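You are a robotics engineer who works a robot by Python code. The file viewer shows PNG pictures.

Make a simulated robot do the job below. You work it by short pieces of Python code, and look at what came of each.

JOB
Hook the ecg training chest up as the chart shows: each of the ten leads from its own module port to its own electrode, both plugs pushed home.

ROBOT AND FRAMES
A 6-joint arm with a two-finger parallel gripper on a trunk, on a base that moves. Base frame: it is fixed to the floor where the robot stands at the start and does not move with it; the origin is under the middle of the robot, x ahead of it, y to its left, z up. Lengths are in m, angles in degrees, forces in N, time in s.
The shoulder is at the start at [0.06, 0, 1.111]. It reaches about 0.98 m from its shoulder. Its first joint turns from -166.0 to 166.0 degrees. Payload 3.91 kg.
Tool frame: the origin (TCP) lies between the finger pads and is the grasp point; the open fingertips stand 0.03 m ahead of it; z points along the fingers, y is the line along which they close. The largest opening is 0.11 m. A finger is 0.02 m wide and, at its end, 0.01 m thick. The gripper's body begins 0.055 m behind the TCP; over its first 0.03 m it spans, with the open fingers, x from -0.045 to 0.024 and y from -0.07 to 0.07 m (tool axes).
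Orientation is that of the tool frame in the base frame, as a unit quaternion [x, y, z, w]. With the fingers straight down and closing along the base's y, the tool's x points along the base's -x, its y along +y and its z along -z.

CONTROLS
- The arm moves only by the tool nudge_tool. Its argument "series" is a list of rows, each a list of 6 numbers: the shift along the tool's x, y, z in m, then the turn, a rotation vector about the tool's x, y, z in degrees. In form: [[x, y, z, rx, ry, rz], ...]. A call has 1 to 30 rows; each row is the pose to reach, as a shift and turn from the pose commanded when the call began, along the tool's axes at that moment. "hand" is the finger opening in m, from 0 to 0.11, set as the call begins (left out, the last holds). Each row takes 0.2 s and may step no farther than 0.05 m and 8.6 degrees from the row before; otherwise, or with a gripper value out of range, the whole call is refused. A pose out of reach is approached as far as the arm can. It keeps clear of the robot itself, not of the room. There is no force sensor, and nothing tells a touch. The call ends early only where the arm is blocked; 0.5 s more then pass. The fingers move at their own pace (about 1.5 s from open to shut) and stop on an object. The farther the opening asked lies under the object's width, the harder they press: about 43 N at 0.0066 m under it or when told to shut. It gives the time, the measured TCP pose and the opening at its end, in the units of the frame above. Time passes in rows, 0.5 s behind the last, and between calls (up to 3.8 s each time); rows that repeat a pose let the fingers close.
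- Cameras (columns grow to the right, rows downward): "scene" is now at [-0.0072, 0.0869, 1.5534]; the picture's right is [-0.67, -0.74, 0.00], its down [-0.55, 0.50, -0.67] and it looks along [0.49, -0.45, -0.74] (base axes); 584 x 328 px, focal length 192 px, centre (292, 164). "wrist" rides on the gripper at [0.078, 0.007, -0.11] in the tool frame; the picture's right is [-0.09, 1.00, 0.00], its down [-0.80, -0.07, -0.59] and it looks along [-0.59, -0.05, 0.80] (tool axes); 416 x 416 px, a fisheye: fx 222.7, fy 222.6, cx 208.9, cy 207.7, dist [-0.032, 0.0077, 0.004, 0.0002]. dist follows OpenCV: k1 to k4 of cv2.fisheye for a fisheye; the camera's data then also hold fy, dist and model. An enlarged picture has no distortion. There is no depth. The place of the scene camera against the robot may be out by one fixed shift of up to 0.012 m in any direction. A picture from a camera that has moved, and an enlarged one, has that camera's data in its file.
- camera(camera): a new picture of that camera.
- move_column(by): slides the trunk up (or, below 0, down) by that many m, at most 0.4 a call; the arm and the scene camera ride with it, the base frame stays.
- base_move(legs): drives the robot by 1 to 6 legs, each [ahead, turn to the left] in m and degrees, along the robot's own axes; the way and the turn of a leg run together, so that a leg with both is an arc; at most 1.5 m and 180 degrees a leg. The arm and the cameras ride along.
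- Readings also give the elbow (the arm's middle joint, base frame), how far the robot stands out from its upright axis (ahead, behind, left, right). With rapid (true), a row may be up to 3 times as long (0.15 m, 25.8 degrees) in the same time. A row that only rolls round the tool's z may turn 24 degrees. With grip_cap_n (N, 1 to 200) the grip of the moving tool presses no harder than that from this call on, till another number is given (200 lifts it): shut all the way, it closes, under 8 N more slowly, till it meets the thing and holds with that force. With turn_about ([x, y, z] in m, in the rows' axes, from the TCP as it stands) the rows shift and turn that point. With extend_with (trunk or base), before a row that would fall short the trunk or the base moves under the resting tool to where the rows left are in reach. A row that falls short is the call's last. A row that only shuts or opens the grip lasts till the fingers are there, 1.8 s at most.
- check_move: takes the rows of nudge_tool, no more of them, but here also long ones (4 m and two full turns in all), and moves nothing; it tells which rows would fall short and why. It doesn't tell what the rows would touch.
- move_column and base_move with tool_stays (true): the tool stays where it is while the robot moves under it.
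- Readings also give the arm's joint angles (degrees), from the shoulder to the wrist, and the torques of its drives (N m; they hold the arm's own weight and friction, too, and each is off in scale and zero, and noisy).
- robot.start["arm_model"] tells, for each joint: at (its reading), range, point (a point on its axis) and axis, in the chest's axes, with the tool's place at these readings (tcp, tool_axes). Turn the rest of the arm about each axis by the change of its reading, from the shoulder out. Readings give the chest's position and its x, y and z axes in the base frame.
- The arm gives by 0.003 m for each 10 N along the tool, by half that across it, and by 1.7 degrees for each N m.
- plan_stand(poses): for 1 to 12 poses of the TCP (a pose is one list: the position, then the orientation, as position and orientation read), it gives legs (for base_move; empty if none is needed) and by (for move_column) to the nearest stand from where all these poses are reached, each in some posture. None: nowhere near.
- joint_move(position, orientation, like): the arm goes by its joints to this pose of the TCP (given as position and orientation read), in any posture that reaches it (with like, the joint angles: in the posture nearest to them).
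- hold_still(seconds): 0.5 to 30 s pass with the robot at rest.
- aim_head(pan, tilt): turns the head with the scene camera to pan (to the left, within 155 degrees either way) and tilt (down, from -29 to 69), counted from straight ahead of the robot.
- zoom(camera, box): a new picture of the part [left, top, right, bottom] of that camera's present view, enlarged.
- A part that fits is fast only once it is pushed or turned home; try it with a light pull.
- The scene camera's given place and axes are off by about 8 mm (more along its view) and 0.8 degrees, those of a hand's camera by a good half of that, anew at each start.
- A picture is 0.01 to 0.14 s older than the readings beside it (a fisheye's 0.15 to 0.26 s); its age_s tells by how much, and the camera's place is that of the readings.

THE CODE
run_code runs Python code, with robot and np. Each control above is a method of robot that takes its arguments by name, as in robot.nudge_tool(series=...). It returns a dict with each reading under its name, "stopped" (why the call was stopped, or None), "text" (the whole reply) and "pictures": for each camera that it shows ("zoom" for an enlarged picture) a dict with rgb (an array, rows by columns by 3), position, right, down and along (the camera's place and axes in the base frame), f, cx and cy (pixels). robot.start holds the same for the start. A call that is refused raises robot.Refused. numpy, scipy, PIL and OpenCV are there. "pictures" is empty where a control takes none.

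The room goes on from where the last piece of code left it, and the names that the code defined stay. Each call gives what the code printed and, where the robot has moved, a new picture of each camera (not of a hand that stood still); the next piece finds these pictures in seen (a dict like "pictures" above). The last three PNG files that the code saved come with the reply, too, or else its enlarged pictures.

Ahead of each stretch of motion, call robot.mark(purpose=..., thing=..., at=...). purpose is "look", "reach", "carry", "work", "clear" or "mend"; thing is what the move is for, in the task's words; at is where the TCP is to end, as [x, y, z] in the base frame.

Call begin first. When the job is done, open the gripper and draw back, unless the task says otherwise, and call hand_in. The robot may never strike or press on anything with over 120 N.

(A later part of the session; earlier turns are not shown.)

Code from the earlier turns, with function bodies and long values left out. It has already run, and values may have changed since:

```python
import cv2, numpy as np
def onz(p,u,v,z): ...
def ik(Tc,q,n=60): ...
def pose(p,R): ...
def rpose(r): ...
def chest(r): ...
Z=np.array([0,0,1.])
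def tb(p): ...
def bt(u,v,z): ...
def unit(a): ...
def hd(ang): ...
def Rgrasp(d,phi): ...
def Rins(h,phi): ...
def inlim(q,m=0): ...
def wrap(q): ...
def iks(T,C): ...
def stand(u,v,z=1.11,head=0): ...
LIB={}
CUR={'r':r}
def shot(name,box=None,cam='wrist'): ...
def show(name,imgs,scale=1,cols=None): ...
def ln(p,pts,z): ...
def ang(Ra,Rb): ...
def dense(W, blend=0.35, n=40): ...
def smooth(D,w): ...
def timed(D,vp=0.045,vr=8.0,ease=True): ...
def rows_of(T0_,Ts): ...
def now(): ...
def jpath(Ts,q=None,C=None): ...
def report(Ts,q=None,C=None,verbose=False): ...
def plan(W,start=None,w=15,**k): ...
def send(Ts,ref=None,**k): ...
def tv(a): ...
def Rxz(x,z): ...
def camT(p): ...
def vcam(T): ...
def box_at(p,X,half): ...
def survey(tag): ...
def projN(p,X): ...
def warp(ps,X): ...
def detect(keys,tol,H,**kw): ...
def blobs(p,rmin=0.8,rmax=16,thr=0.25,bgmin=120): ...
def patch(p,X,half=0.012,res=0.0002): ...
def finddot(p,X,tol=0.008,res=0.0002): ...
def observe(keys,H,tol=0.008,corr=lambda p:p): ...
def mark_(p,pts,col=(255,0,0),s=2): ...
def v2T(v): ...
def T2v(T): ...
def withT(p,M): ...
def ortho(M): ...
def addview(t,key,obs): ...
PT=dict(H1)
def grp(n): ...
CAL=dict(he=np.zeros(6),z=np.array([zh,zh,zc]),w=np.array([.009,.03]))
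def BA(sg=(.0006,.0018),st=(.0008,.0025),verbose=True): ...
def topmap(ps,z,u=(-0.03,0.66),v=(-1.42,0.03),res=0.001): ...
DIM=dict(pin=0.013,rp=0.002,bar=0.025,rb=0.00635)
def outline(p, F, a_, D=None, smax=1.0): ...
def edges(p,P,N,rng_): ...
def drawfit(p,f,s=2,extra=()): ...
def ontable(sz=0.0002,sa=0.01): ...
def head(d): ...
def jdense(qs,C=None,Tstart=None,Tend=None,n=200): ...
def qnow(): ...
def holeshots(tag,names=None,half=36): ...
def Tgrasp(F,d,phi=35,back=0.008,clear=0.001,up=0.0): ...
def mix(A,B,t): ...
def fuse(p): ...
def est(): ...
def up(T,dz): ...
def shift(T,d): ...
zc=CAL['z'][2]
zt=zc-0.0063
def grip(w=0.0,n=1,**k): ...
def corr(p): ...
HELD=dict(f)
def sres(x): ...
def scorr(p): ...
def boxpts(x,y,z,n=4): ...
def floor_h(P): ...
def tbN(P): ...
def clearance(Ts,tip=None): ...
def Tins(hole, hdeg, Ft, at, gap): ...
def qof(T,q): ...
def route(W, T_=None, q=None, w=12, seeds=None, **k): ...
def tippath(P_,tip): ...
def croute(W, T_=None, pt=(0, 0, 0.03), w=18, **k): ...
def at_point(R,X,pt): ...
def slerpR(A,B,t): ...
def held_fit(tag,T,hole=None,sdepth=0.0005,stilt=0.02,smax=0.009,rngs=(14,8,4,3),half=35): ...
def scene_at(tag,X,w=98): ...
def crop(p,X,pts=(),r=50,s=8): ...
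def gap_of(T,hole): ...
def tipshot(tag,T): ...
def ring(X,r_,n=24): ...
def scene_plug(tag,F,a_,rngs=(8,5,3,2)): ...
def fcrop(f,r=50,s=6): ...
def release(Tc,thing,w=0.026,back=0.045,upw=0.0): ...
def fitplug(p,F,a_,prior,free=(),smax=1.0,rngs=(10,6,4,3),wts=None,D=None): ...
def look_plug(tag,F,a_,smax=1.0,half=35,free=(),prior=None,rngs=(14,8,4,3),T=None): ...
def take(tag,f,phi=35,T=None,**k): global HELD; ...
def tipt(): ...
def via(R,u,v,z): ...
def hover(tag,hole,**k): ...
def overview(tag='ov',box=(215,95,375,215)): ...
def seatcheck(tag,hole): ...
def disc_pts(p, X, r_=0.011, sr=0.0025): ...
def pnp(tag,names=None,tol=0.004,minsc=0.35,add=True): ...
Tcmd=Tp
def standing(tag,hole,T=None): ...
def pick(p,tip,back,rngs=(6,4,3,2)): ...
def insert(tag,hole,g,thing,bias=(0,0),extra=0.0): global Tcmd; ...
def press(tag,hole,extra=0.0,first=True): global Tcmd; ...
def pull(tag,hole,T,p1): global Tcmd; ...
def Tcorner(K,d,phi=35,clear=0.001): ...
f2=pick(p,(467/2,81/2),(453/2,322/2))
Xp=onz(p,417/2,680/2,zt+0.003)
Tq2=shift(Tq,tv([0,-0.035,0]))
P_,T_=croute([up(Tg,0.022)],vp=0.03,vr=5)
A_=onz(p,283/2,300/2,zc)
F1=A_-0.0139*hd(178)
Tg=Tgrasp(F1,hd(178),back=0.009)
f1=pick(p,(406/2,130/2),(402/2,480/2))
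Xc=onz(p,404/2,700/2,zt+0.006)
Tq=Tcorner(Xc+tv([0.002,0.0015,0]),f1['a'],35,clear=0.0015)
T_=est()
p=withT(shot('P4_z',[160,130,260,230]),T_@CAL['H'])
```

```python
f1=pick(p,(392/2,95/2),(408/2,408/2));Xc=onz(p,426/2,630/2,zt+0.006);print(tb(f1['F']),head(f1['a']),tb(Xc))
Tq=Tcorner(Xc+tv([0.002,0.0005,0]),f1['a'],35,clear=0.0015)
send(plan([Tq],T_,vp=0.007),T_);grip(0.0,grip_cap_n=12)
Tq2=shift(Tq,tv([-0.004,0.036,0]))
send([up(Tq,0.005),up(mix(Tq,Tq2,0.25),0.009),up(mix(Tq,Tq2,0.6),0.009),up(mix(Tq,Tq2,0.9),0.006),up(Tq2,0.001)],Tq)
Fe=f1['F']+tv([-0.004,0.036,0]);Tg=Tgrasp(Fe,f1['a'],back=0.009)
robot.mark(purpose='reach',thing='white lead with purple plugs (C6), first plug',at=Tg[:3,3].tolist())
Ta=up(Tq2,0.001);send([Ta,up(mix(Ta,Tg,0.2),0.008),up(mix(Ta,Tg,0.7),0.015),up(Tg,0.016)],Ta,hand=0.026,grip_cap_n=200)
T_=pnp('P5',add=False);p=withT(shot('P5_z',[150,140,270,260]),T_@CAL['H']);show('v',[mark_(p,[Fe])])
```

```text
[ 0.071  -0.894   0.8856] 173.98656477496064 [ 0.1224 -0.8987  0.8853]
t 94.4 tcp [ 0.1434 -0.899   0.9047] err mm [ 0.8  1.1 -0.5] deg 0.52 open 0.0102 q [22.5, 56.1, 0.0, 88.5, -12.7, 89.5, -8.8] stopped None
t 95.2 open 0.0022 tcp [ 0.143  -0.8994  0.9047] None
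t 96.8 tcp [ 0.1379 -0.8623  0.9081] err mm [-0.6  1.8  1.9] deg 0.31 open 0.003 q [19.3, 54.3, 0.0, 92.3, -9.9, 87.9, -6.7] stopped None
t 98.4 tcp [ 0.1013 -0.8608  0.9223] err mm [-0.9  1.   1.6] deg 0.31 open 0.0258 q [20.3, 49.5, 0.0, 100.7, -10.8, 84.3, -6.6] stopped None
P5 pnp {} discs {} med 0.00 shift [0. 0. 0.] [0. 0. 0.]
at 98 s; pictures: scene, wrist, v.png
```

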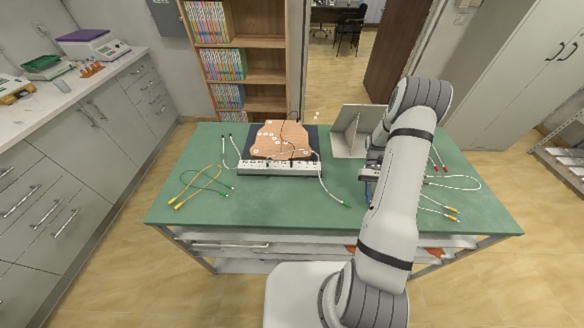

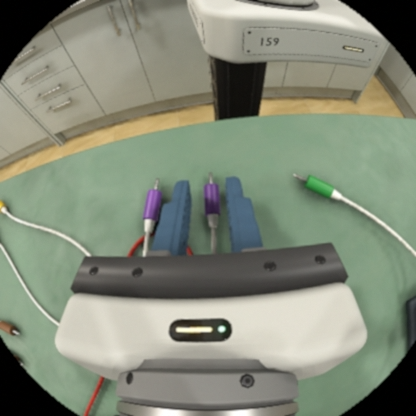

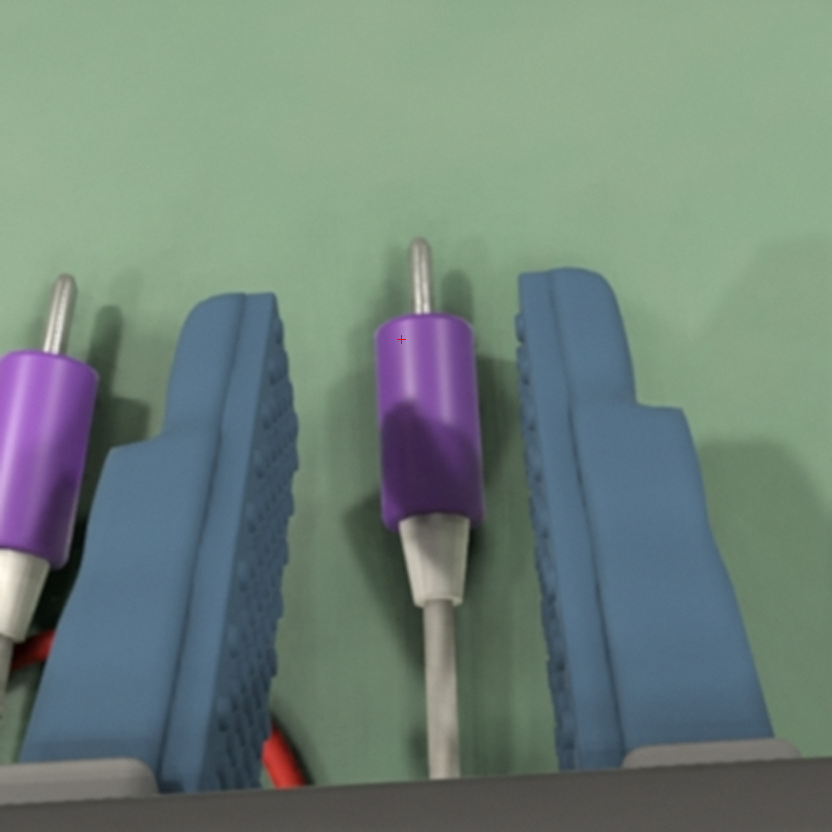

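```python
f0=pick(p,(420/2,238/2),(433/2,525/2));f=look_plug('P5',f0['F'],f0['a'],T=T_,rngs=(6,4,3))
g=take('P6',f,back=0.009);show('v',[drawfit(f['p'],f),drawfit(g['p'],g)])
T_=g['T'];Th=Tins(PT['C6'],-45,HELD['Ft'],HELD['at'],0.008);Rv=Tins(PT['C6'],-15,HELD['Ft'],HELD['at'],0.008);Rv=slerpR(T_,Rv,0.65)
W=[via(slerpR(T_,Rv,0.2),0.075,-0.86,0.94),via(slerpR(T_,Rv,0.75),0.14,-0.88,1.06),via(Rv,0.19,-0.90,1.16),via(Rv,0.19,-0.91,1.30)]
P_,T_=croute(W,T_,w=25,vp=0.03);Q=report(P_);print(clearance(P_,tipt()))
```

```text
P5 F [ 0.0666 -0.8549  0.8856] head 174.5 az -0.000 rms 0.69 {'t': 0.52, 'f': 0.0, 'b': -0.75, 'r': -0.66, 'p': 1.44} {} in tool [-9.7033  1.7201 50.4468] [ 0.5713 -0.0022  0.8207] corner 18.7
t 99.1 tcp [ 0.1014 -0.8592  0.9053] err mm [-0.4 -0.9  0.4] deg 0.27 open 0.0258 q [20.1, 51.3, 0.0, 100.3, -10.6, 82.6, -6.2] stopped None
t 99.9 open 0.0112 tcp [ 0.1021 -0.8581  0.9055] None
P6 pnp {} discs {} med 0.00 shift [0. 0. 0.] [0. 0. 0.]
P6 F [ 0.0679 -0.8541  0.8856] head 175.5 az 0.000 rms 1.10 {'p': 1.98, 'f': -0.1, 'b': -0.99, 't': 1.98} {} in tool [ 3.9204 -0.1917 40.3321] [ 0.5726 -0.0198  0.8196] corner 1.8
17 rows; lim ok True ikerr 0.0000 maxstep [1 6 0 5 1 4 1] end [ 27  10   0  79   0  88 -13]
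{'body': (38, 0), 'shell': (70, 0), 'cam': (163, 0), 'wrist': (78, 0), 'tip': (18, 0)}
at 100 s; pictures: scene, wrist, v.png
```

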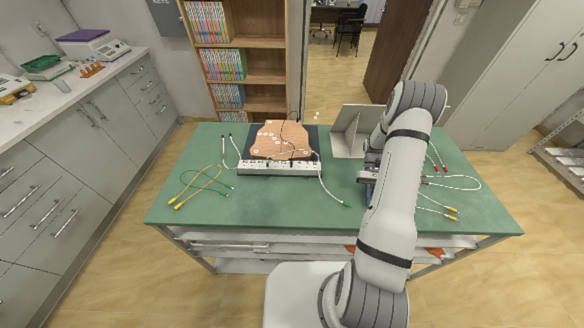

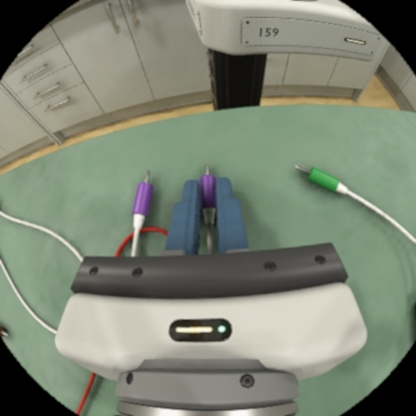

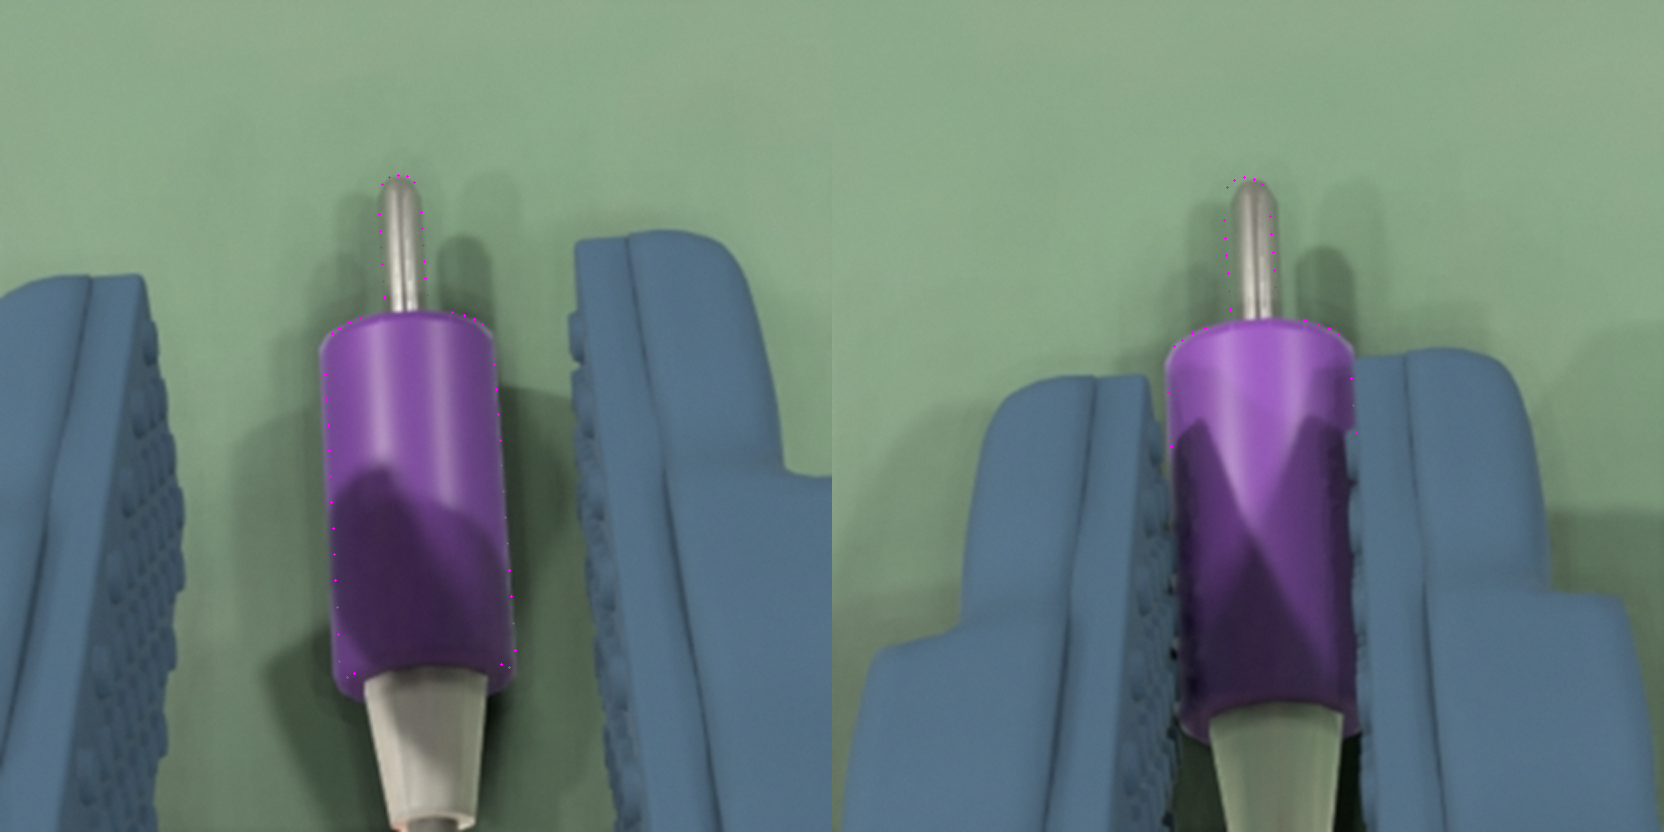

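```python
HELD['at']=unit(HELD['at']*[1,0,1])
robot.mark(purpose='carry',thing='white lead with purple plugs (C6), draw it out from under the red lead',at=W[-1][:3,3].tolist())
send(P_,T_)
s_b=shot('S25',[320,130,430,222],'scene');p=shot('P7_z',[130,40,290,200]);show('v',[s_b],2);show('v2',[p],2)
```

```text
t 103.7 tcp [ 0.1878 -0.9111  1.3393] err mm [-3.8 -1.7 -1.2] deg 0.25 open 0.0112 q [27.0, 9.2, 0.0, 79.6, -0.2, 87.5, -13.7] stopped None
at 104 s; pictures: scene, wrist, v.png, v2.png
```

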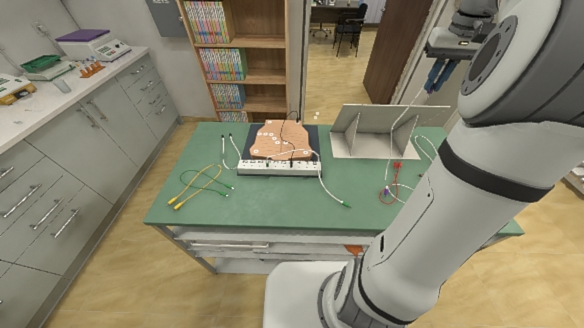

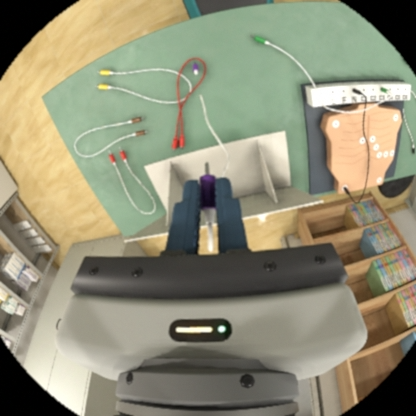

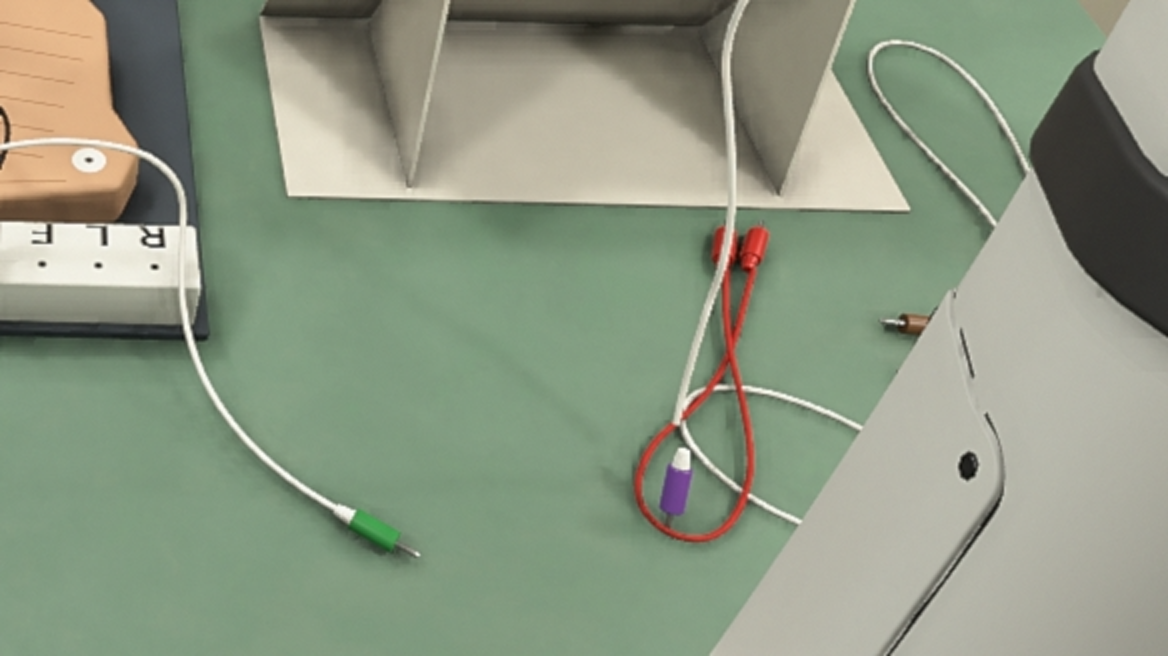

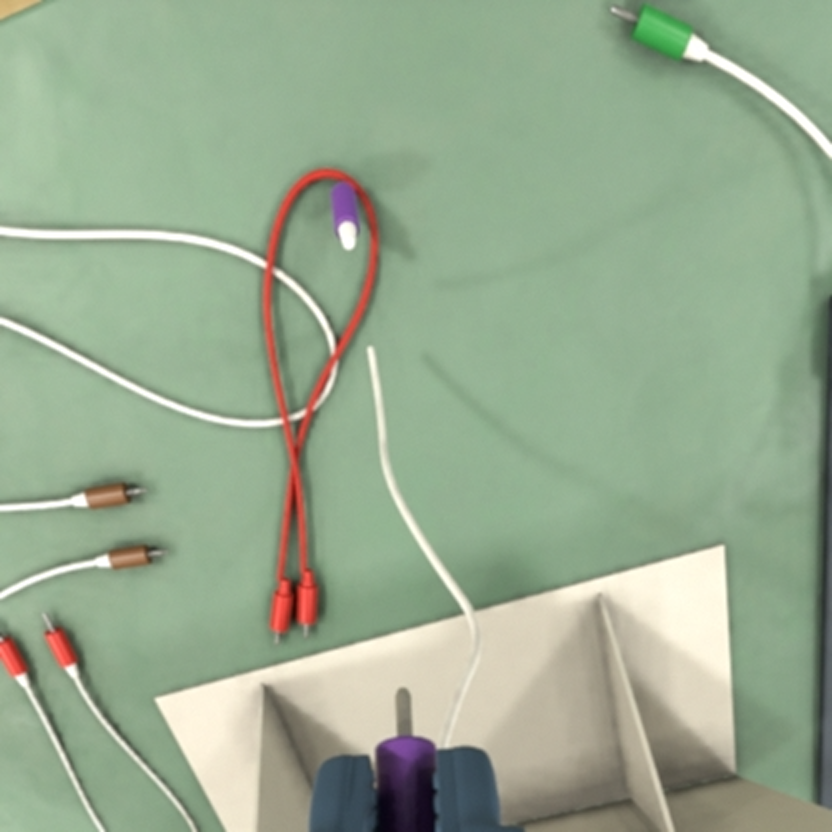

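```python
s_b=shot('S26',[320,130,430,222],'scene');p=shot('P8_z',[130,40,290,200]);show('v',[s_b,p],1.5)
Th=Tins(PT['C6'],-45,HELD['Ft'],HELD['at'],0.008)
for hdeg in(-70,-45,-20,0):
    o,w=iks(Tins(PT['C6'],hdeg,HELD['Ft'],HELD['at'],0.006),chest(CUR['r']));print(hdeg,round(w,3),[(np.round(q).astype(int).tolist(),inlim(q)) for q in o])
```

```text
-70 0.664 [([-47, 52, 0, 73, -31, 76, 131], True), ([-47, 52, 0, 73, 149, -76, -49], True)]
-45 0.607 [([-48, 44, 0, 88, -42, 59, 120], True), ([-48, 44, 0, 88, 138, -59, -60], True)]
-20 0.549 [([-47, 38, 0, 101, -54, 41, 111], True), ([-47, 38, 0, 101, 126, -41, -69], True)]
0 0.509 [([-45, 34, 0, 109, -67, 27, 104], True), ([-45, 34, 0, 109, 114, -27, -76], True)]
at 105 s; pictures: v.png
```

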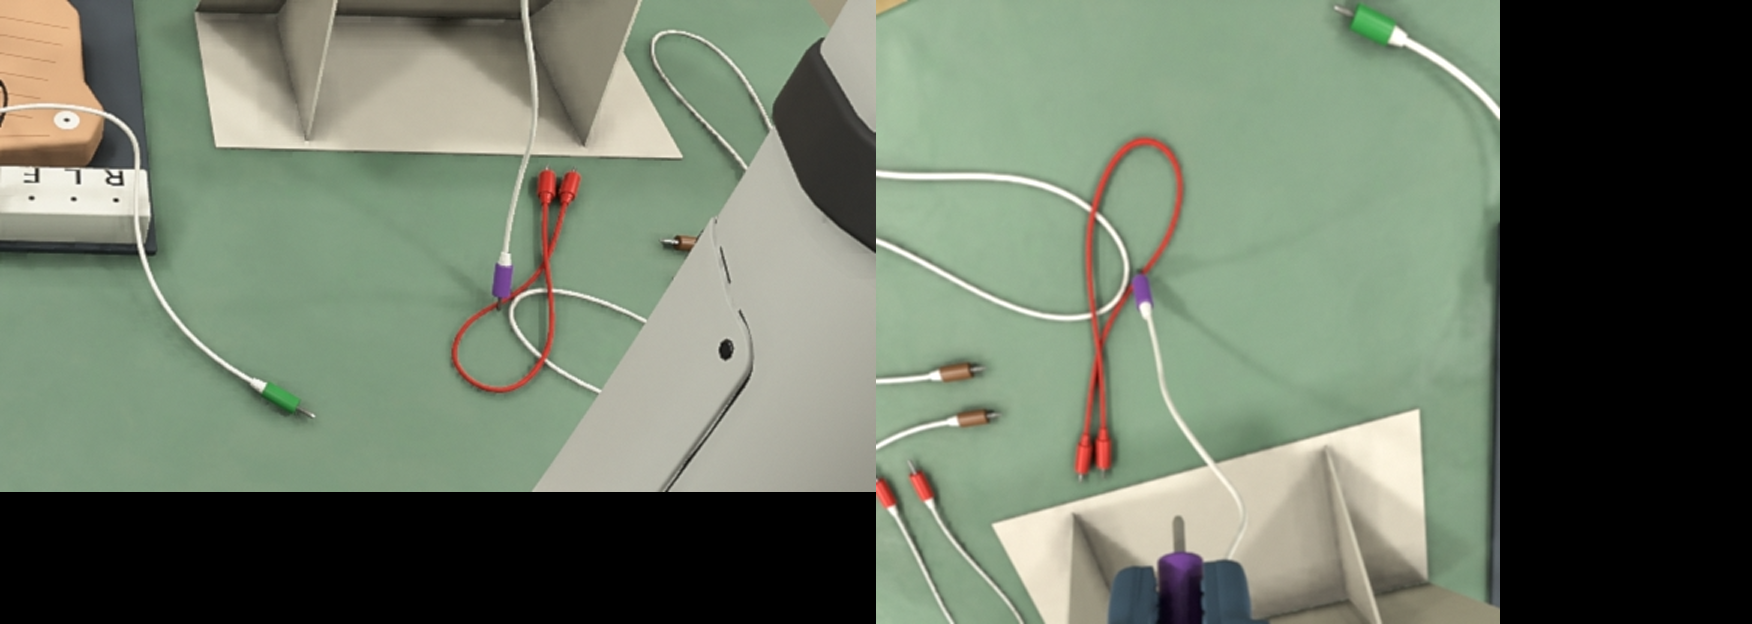

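```python
Rv2=slerpR(Rv,Th,0.2)
W=[via(Rv,0.185,-0.90,1.37),via(Rv2,0.105,-0.61,1.365),via(Rv2,0.115,-0.575,1.29),via(slerpR(Rv,Th,0.7),0.17,-0.46,1.15),via(Th,0.228,-0.352,1.0),up(Th,0.02),Th]
P_,T_=croute(W,w=25,vp=0.035);Q=report(P_);print(clearance(P_,tipt()));assert all(inlim(q,2) for q in Q)
robot.mark(purpose='carry',thing='white lead with purple plugs (C6), plug to module port C6',at=Th[:3,3].tolist())
send(P_,T_)
g=hover('P9','C6');overview(box=(195,110,375,240));
```

```text
27 rows; lim ok True ikerr 0.0000 maxstep [6 5 0 5 4 5 8] end [-48  44   0  88 -42  59 120]
{'body': (128, 26), 'shell': (158, 26), 'cam': (128, 26), 'wrist': (170, 26), 'tip': (8, 26)}
t 110.4 tcp [ 0.232  -0.3214  0.9861] err mm [4.2 2.3 2. ] deg 0.44 open 0.0111 q [-47.9, 44.3, 0.0, 87.1, -41.8, 59.3, 120.0] stopped None
P9 pnp {'R': 0.4, 'L': 0.3, 'C1': 0.5, 'C2': 0.5, 'C4': 0.6, 'C5': 0.6, 'C6': 0.5, 'eL': 0.2, 'eR': 0.3, 'eF': 0.6, 'e1': 0.0, 'e4': 0.6, 'e5': 0.7, 'e6': 0.5} discs {'eL': 24} med 0.34 shift [0.9 0.4 0.2] [0.02 0.02 0.13]
P9 in tool [ 4.2658 -0.3239 40.4257] [0.5725 0.017  0.8197] was [ 3.9204 -0.1917 40.3321] rms 1.01 {'p': -1.23, 'f': 0.14, 'b': -0.17, 't': -0.05}
   tip - hole mm (u,v,z) [5.53 2.95 9.12] lean deg (u,v) [1.  0.8]
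at 111 s; pictures: scene, wrist, v.png, v2.png
```

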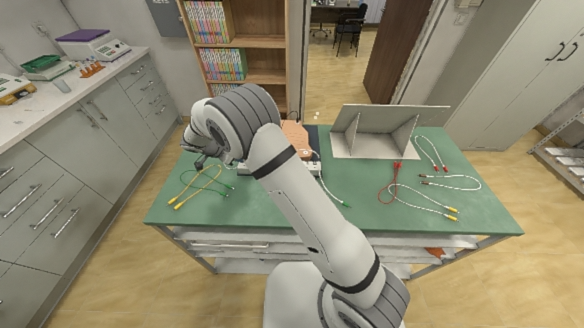

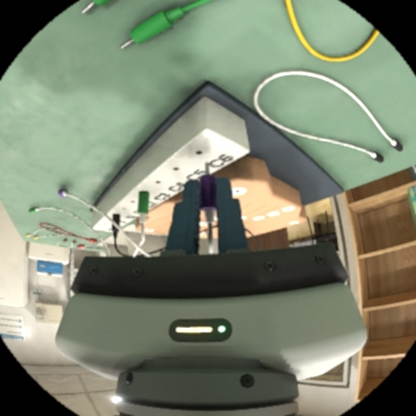

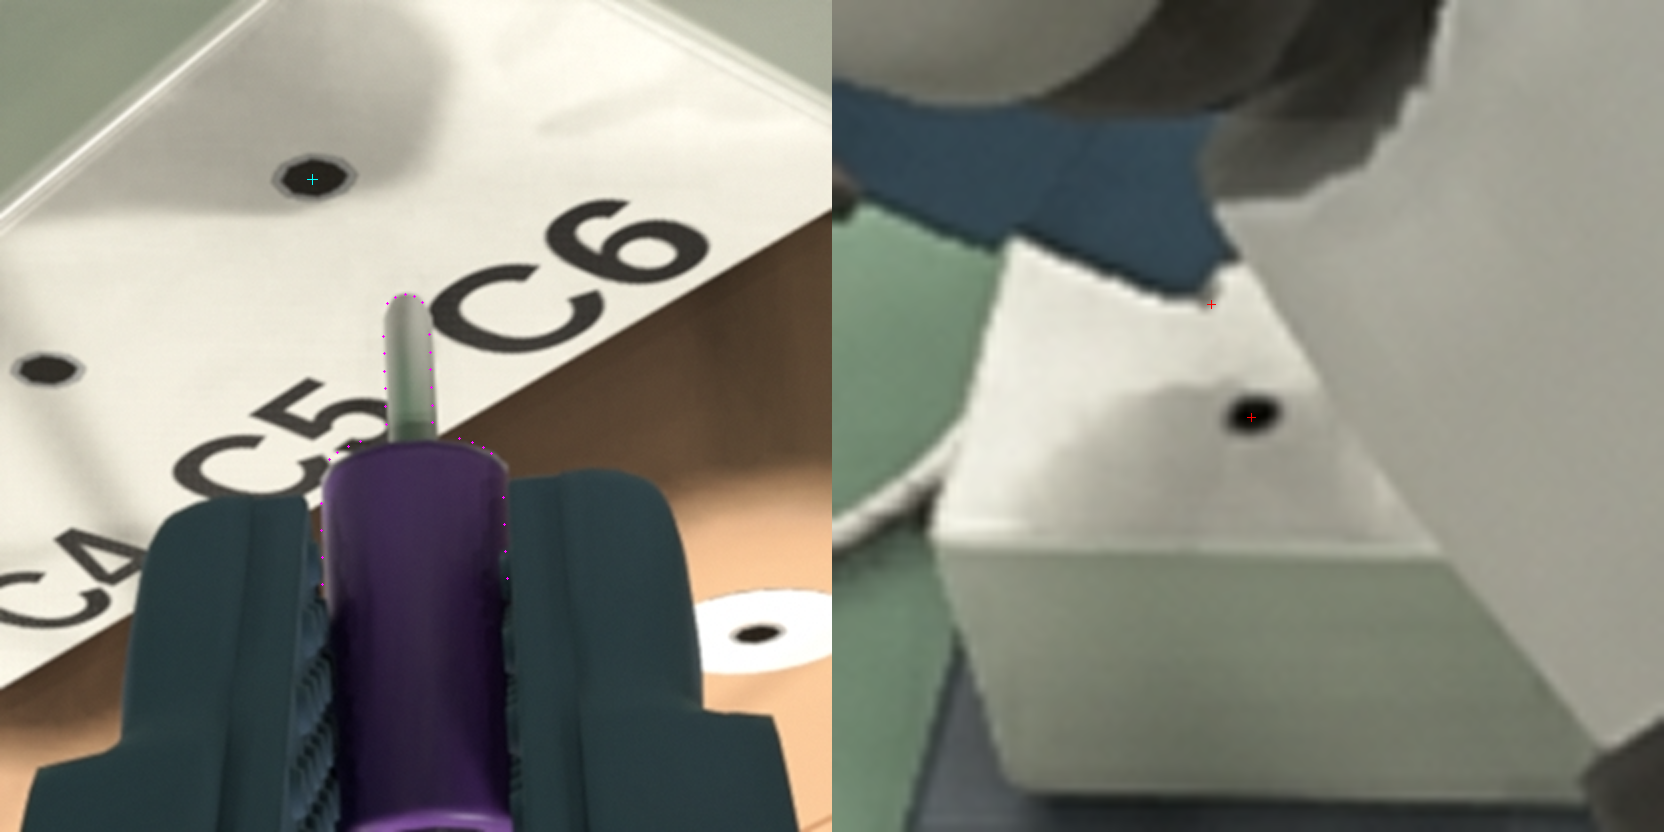

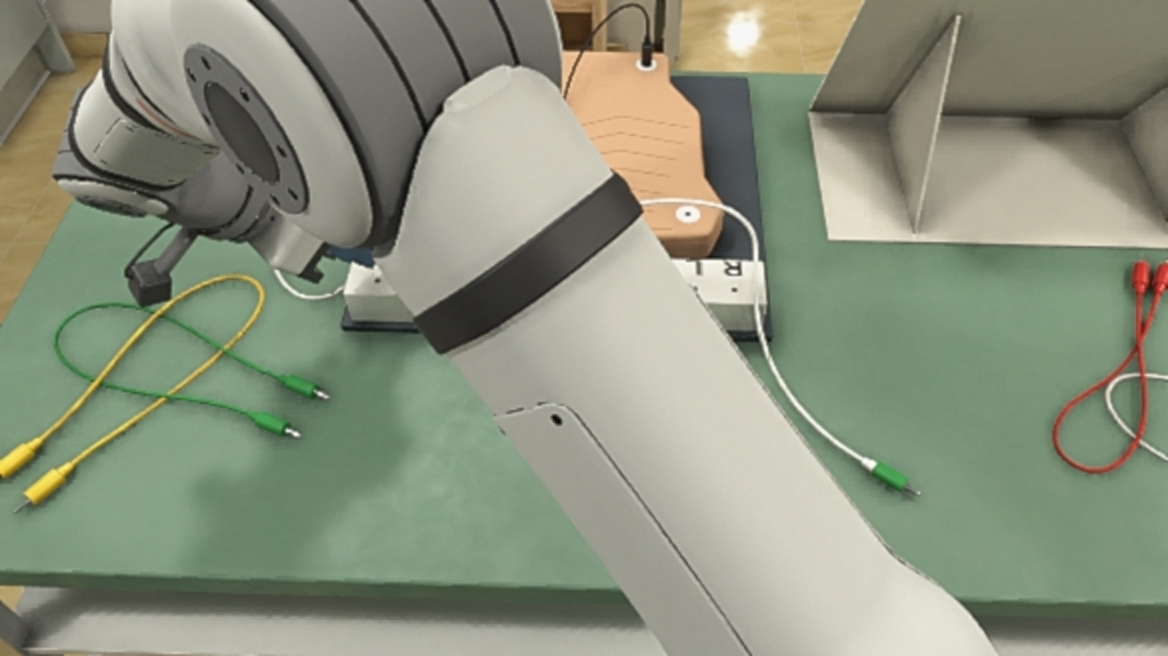

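```python
T_=insert('P10','C6',g,'white lead with purple plugs (C6), push plug home in port C6')
```

```text
t 112.3 tcp [ 0.2275 -0.3251  0.9702] err mm [-0.2 -1.2  0.9] deg 0.33 open 0.0111 q [-48.1, 44.9, 0.0, 88.9, -43.0, 57.6, 122.4] stopped None
P10a pnp {'R': 0.2, 'L': 0.2, 'C1': 0.5, 'C2': 0.2, 'C4': 0.5, 'eL': 4.6, 'eR': 0.1, 'e4': 0.2, 'e5': 0.2, 'e6': 0.4} discs {'eL': 22} med 0.25 shift [ 0.4  0.4 -0.7] [-0.05  0.06  0.07]
   short of cmd mm [ 0.1 -0.7  1.4] front - hole [ 0.05 -0.76  8.3 ] tq [0.64, -19.81, 0.13, -5.07, 0.01, 0.48, -0.1]
t 113.6 tcp [ 0.2264 -0.3256  0.9614] err mm [-1.3 -1.7 10.2] deg 1.05 open 0.0111 q [-48.3, 46.0, 0.0, 88.7, -44.2, 57.3, 123.8] stopped None
P10b pnp {'C4': 0.2} discs {'eL': 21} med 0.40 shift [0.7 0.9 1.1] [-0.02  0.04  0.02]
   short of cmd mm [-0.2 -0.7 10.1] front - hole [ 0.28 -1.04 -0.83] tq [0.64, -10.0, 0.14, 0.35, 1.81, -1.22, -0.03]
t 114.3 tcp [ 0.227  -0.3259  0.9618] err mm [-0.7 -2.  -1.4] deg 0.27 open 0.0111 q [-48.0, 45.5, 0.0, 89.0, -43.1, 57.0, 122.6] stopped None
P10c pnp {'L': 1.1, 'C1': 0.4, 'C2': 1.0, 'C4': 2.3} discs {'eL': 22} med 0.22 shift [ 0.9  0.2 -1.6] [-0.05 -0.06  0.12]
   short of cmd mm [-0.  -0.  -0.3] front - hole [-0.2  -0.11  0.49] tq [2.7, -23.87, 0.06, -6.03, -0.85, 1.28, -0.13]
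at 114 s; pictures: scene, wrist, v.png
```

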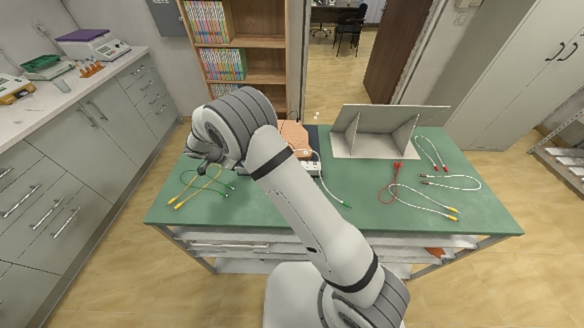

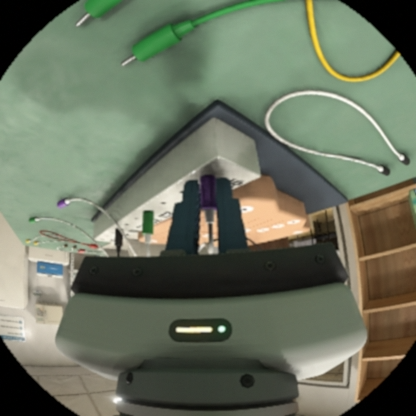

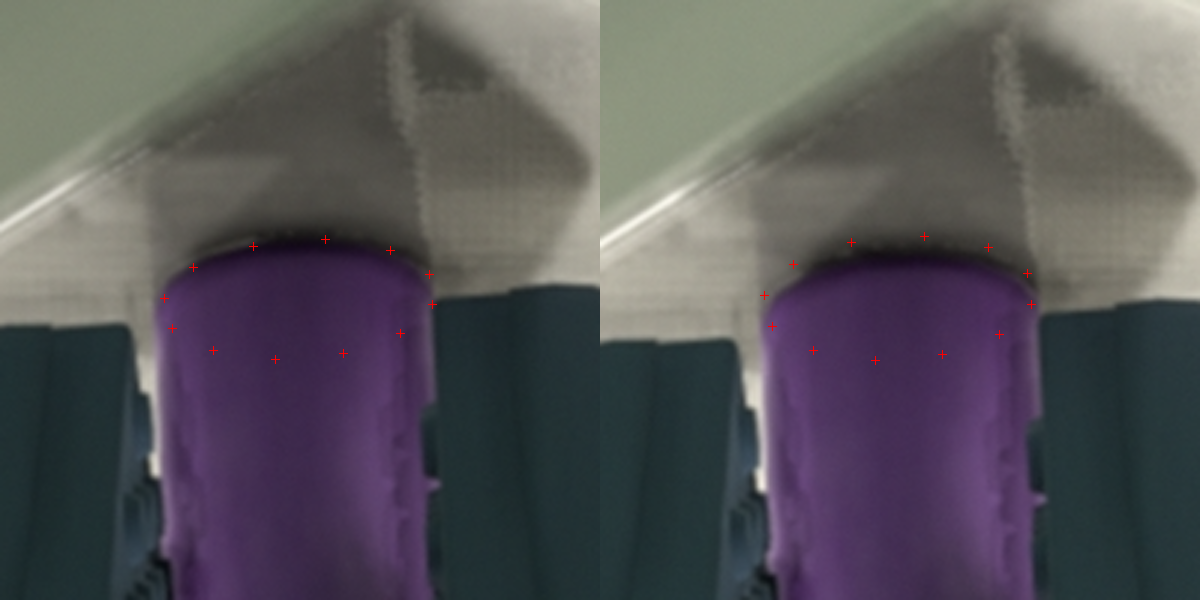

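```python
Tr=release(Tcmd,'white lead with purple plugs (C6), plug in port C6')
f=standing('P11','C6');M=f['p']
p=withT(shot('P11_b',[35,150,115,230]),camT(M));show('v',[drawfit(f['p'],f),cv2.resize(p['rgb'],None,fx=2,fy=2)])
```

```text
t 116.0 tcp [ 0.2081 -0.3078  1.0002] err mm [-1.3 -2.1  0.1] deg 0.06 open 0.0264 q [-50.5, 42.4, 0.0, 88.0, -40.5, 61.2, 121.0] stopped None
P11 pnp {'L': 0.1, 'C1': 0.1, 'C2': 0.5, 'C4': 0.4, 'C5': 0.3, 'eF': 0.1, 'e1': 1.1, 'e2': 0.4, 'e4': 0.2, 'e5': 0.2, 'e6': 0.3} discs {'eL': 16} med 0.41 shift [0.1 0.2 1.3] [-0.1   0.01  0.06]
C6 front mm [-0.23 -0.02 -0.48] rear z 26.42 lean [ 0.2 -0.1]
at 116 s; pictures: scene, wrist, v.png
```

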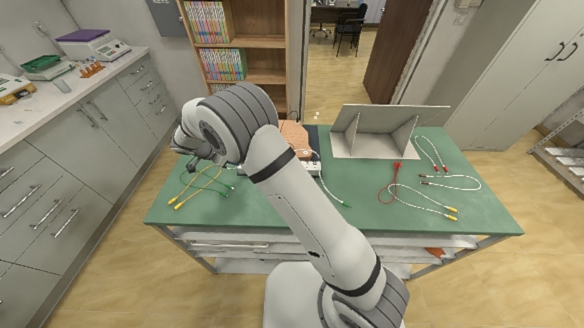

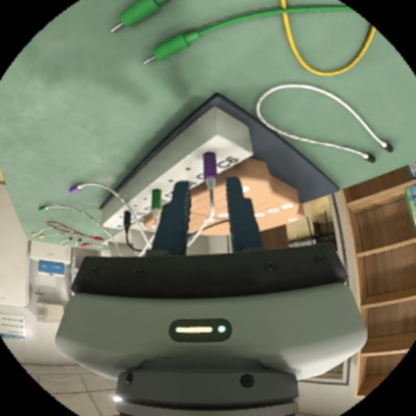

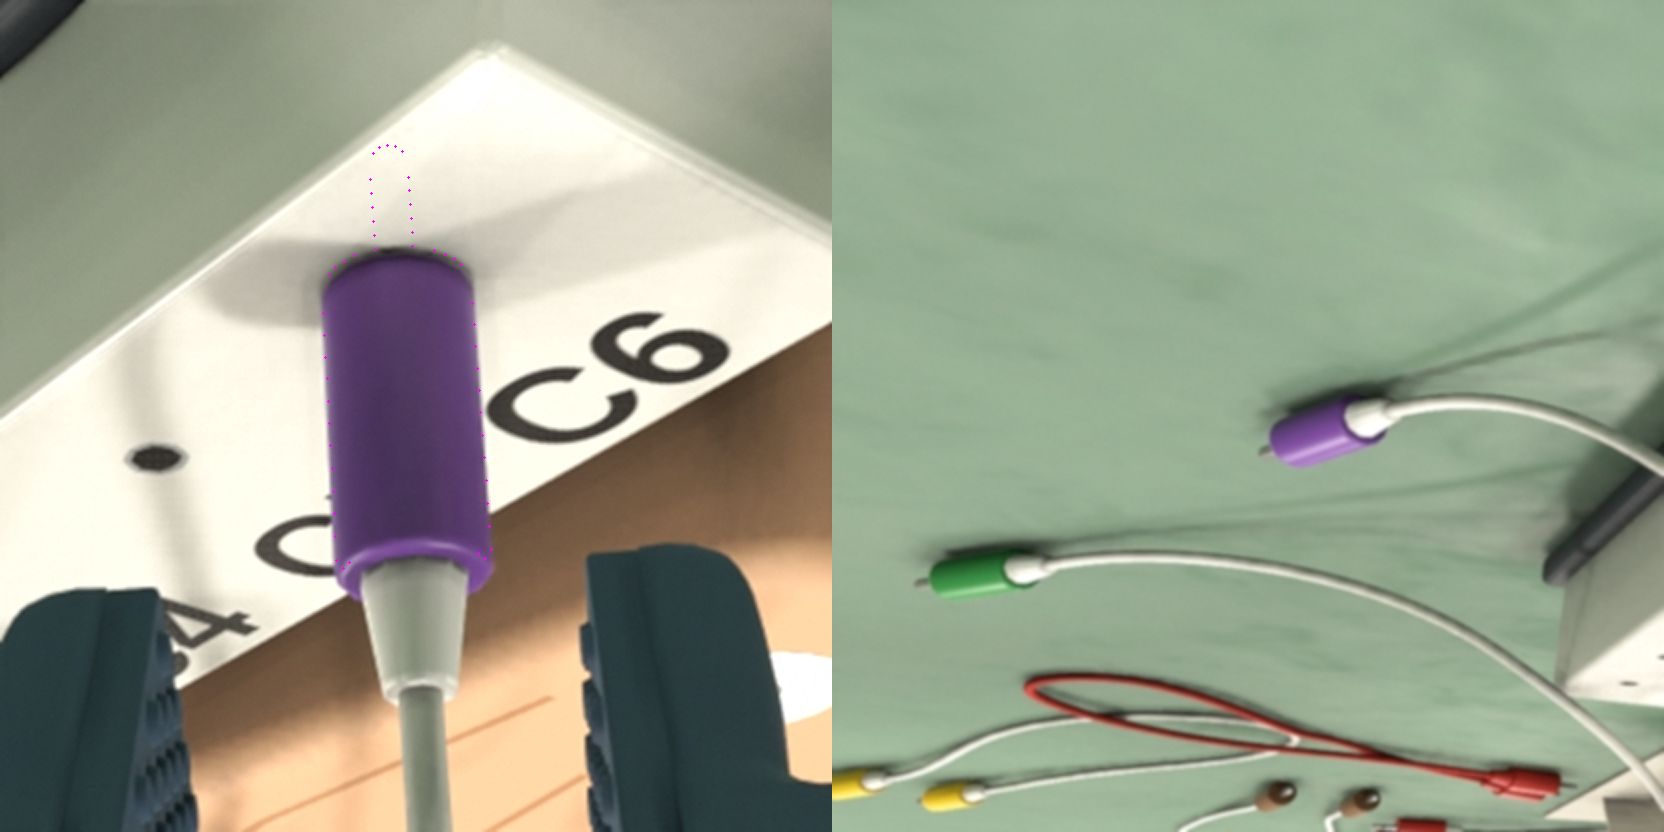

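```python
Tst=camT(M)@np.linalg.inv(CAL['H'])
fs=[f]+[standing('P11',n,Tst) for n in('C3','N')]
show('v',[crop(x['p'],PT[n]+0.011*Z,ring(PT[n],DIM['rb'],16)+ring(PT[n]+0.026*Z,DIM['rb'],16),r_,s_) for x,n,r_,s_ in zip(fs,('C6','C3','N'),(110,73,55),(4,6,8))])
```

```text
C3 front mm [-0.19 -0.04 -0.29] rear z 25.54 lean [0.4 0.1]
N front mm [-0.14 -0.03  0.09] rear z 26.55 lean [0.3 0.1]
at 116 s; pictures: none, as the robot has not moved
```

```python
ims=[crop(x['p'],PT[n]+0.011*Z,ring(PT[n],DIM['rb'],16)+ring(PT[n]+0.026*Z,DIM['rb'],16),r_,s_) for x,n,r_,s_ in zip(fs,('C6','C3','N'),(110,73,55),(3,4,6))]
show('feet',ims)
```

```text
at 116 s; pictures: feet.png
```

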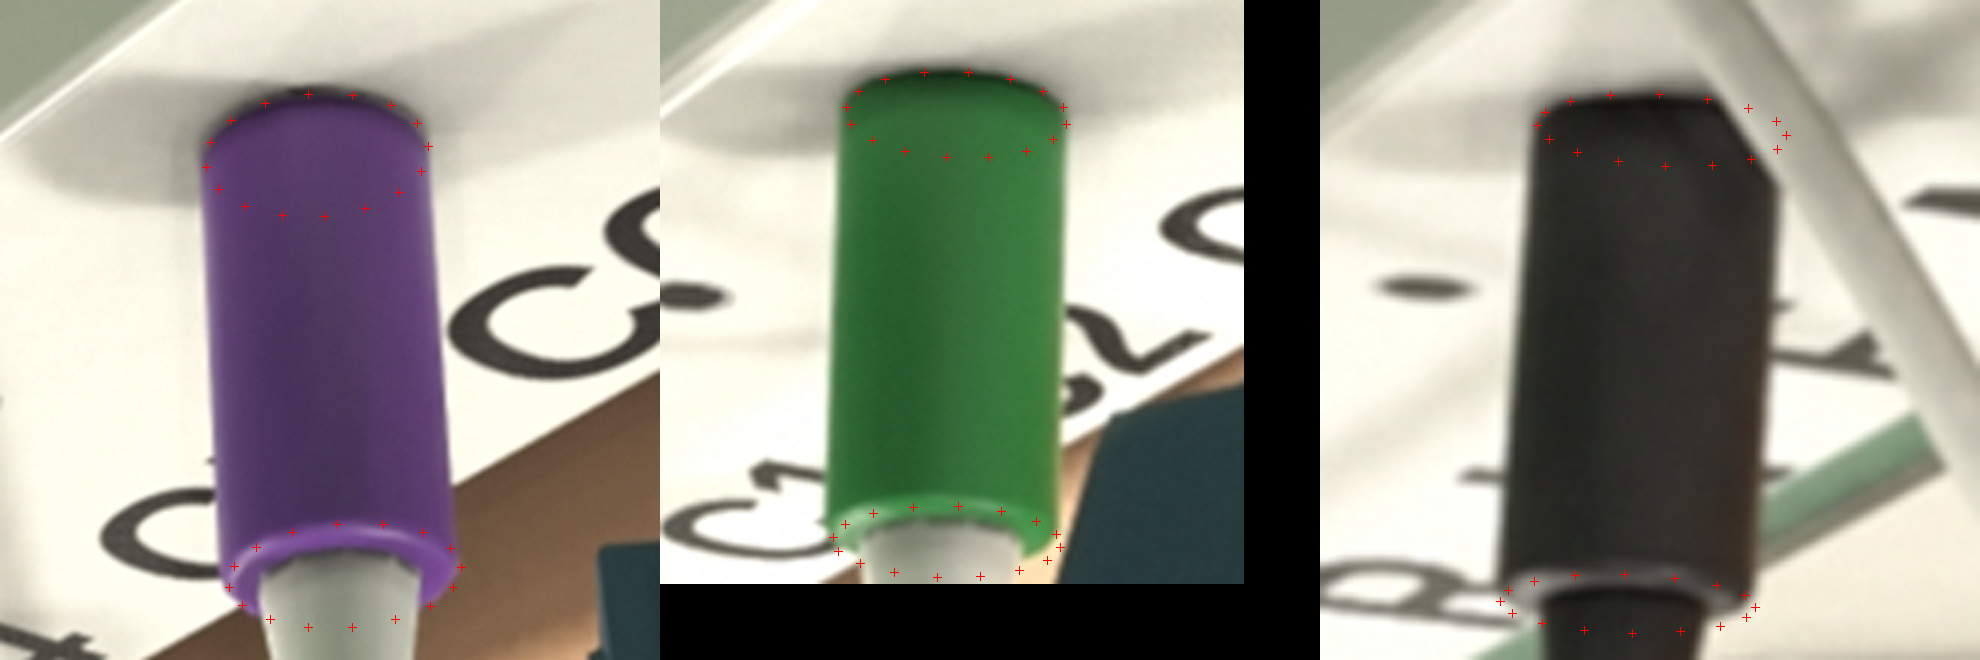

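```python
fb=pick(p,((1258-832)/2,453/2),((1365-832)/2,420/2));print(tb(fb['F']),head(fb['a']),fb['rms']);show('v',[fcrop(fb,60,5)])
Tg=Tgrasp(fb['F'],fb['a'],back=0.009);o,w=iks(Tg,chest(CUR['r']));print(w,[(np.round(q).astype(int).tolist(),inlim(q)) for q in o]);print(clearance([Tg]))
T_=Tst;W=[at_point(slerpR(T_,Tg,0.15),bt(0.18,-0.33,1.02),[0,0,.03]),at_point(slerpR(T_,Tg,0.7),bt(0.09,-0.50,1.0),[0,0,.03]),up(Tg,0.06),up(Tg,0.025)]
P_,T_=croute(W,T_,w=22);Q=report(P_,verbose=True);print(clearance(P_,[0,0,.03]))
```

```text
[ 0.1427 -0.6033  0.8856] -119.46312239862984 0.5278918492792474
0.5701295654021914 [([-28, 53, 0, 96, -25, 82, -15], True), ([-28, 53, 0, 96, 155, -82, 165], True)]
{'body': (-64, 0), 'shell': (-18, 0), 'cam': (146, 0), 'wrist': (-15, 0)}
19 rows; lim ok True ikerr 0.0000 maxstep [ 2  4  0  2  5  2 10] end [-28  50   0  97 -25  84 -16]
[ 0.2018 -0.3101  1.0086] [-50  41   0  88 -38  61 116]
[ 0.1874 -0.3146  1.0271] [-50  38   0  89 -33  63 106]
[ 0.1748 -0.3226  1.0403] [-49  36   0  91 -29  64  96]
[ 0.1651 -0.3364  1.0451] [-48  34   0  92 -25  65  87]
[ 0.1573 -0.3543  1.0436] [-47  33   0  95 -22  65  78]
[ 0.1497 -0.3722  1.0417] [-45  32   0  96 -19  66  69]
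[ 0.1421 -0.39    1.0395] [-43  31   0  98 -17  67  60]
[ 0.1345 -0.4076  1.0372] [-42  31   0 100 -15  69  52]
[ 0.1268 -0.4251  1.0346] [-41  30   0 101 -14  71  44]
[ 0.1189 -0.4424  1.0319] [-39  30   0 102 -13  73  36]
[ 0.1109 -0.4596  1.0289] [-38  31   0 104 -12  75  29]
[ 0.105  -0.4767  1.025 ] [-37  31   0 105 -13  77  22]
[ 0.1073 -0.4938  1.0176] [-35  33   0 105 -14  79  14]
[ 0.1177 -0.5109  1.0069] [-34  35   0 103 -15  81   7]
[ 0.1297 -0.528   0.9953] [-32  39   0 102 -18  83   0]
[ 0.1416 -0.5451  0.9836] [-30  42   0 100 -20  84  -7]
[ 0.1532 -0.5621  0.9681] [-29  45   0  99 -23  86 -14]
[ 0.1601 -0.5725  0.9446] [-28  48   0  97 -25  85 -17]
[ 0.1601 -0.5725  0.9297] [-28  50   0  97 -25  84 -16]
{'body': (-39, 18), 'shell': (7, 18), 'cam': (157, 0), 'wrist': (10, 18), 'tip': (33, 18)}
at 116 s; pictures: v.png
```

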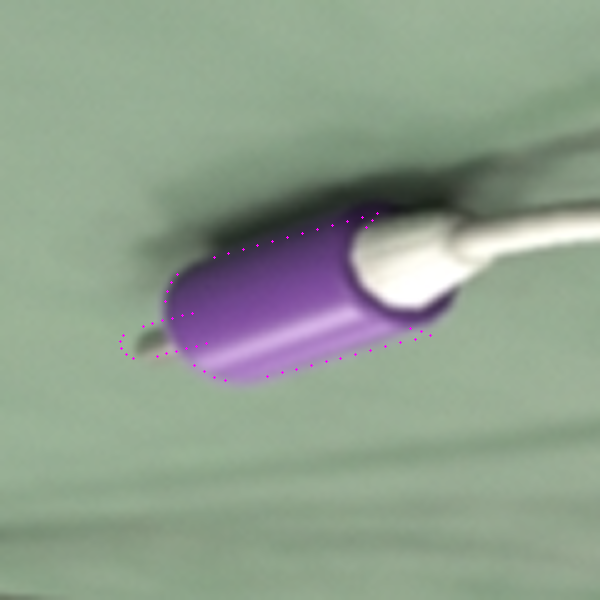

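```python
def Ttop(F,d,clear=0.0015,along=0.013,phi=90):
    d=unit([d[0],d[1],0]);R=Rgrasp(d,phi);K=np.array(F)-along*d;K[2]=zt+clear+0.0095*abs(np.cos(np.radians(phi)));return pose(K-0.029*R[:,2],R)
Tq=Ttop(fb['F'],fb['a']);print(clearance([Tq]))
W=[at_point(slerpR(T_,Tq,0.2),bt(0.17,-0.33,1.03),[0,0,.03]),at_point(slerpR(T_,Tq,0.8),bt(0.115,-0.55,1.01),[0,0,.03]),up(Tq,0.04)]
P_,T_=croute(W,T_,w=22);Q=report(P_);print(clearance(P_,[0,0,.03]));assert all(inlim(q,2) for q in Q)
robot.mark(purpose='reach',thing='white lead with purple plugs (C6), second plug, to move it clear of the module',at=Tq[:3,3].tolist())
send(P_,T_,hand=0.03)
T_=pnp('P12',add=False);M=T_@CAL['H'];p=withT(shot('P12_z',box_at(withT(LIB['P12'],M),fb['F']-0.013*fb['a'],45)),M);sp=scene_at('S27',fb['F']);show('v',[mark_(p,[fb['F']]),crop(sp,fb['F'],[fb['F']],100,4)])
```

```text
{'body': (38, 0), 'shell': (68, 0), 'cam': (127, 0), 'wrist': (122, 0)}
16 rows; lim ok True ikerr 0.0000 maxstep [ 4  5  0  5  6  5 16] end [-14  24   0 127   0  29 -45]
{'body': (78, 15), 'shell': (108, 15), 'cam': (155, 0), 'wrist': (162, 15), 'tip': (40, 15)}
t 119.6 tcp [ 0.1494 -0.5908  0.9536] err mm [0.3 1.2 3.8] deg 0.35 open 0.0302 q [-14.0, 23.8, 0.0, 126.3, -0.2, 30.1, -44.8] stopped None
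P12 pnp {'R': 0.2, 'L': 0.6, 'F': 6.6, 'eR': 0.1} discs {'eR': 29} med 0.34 shift [ 1.6 -0.5  0.1] [0.02 0.01 0.03]
at 120 s; pictures: scene, wrist, v.png
```

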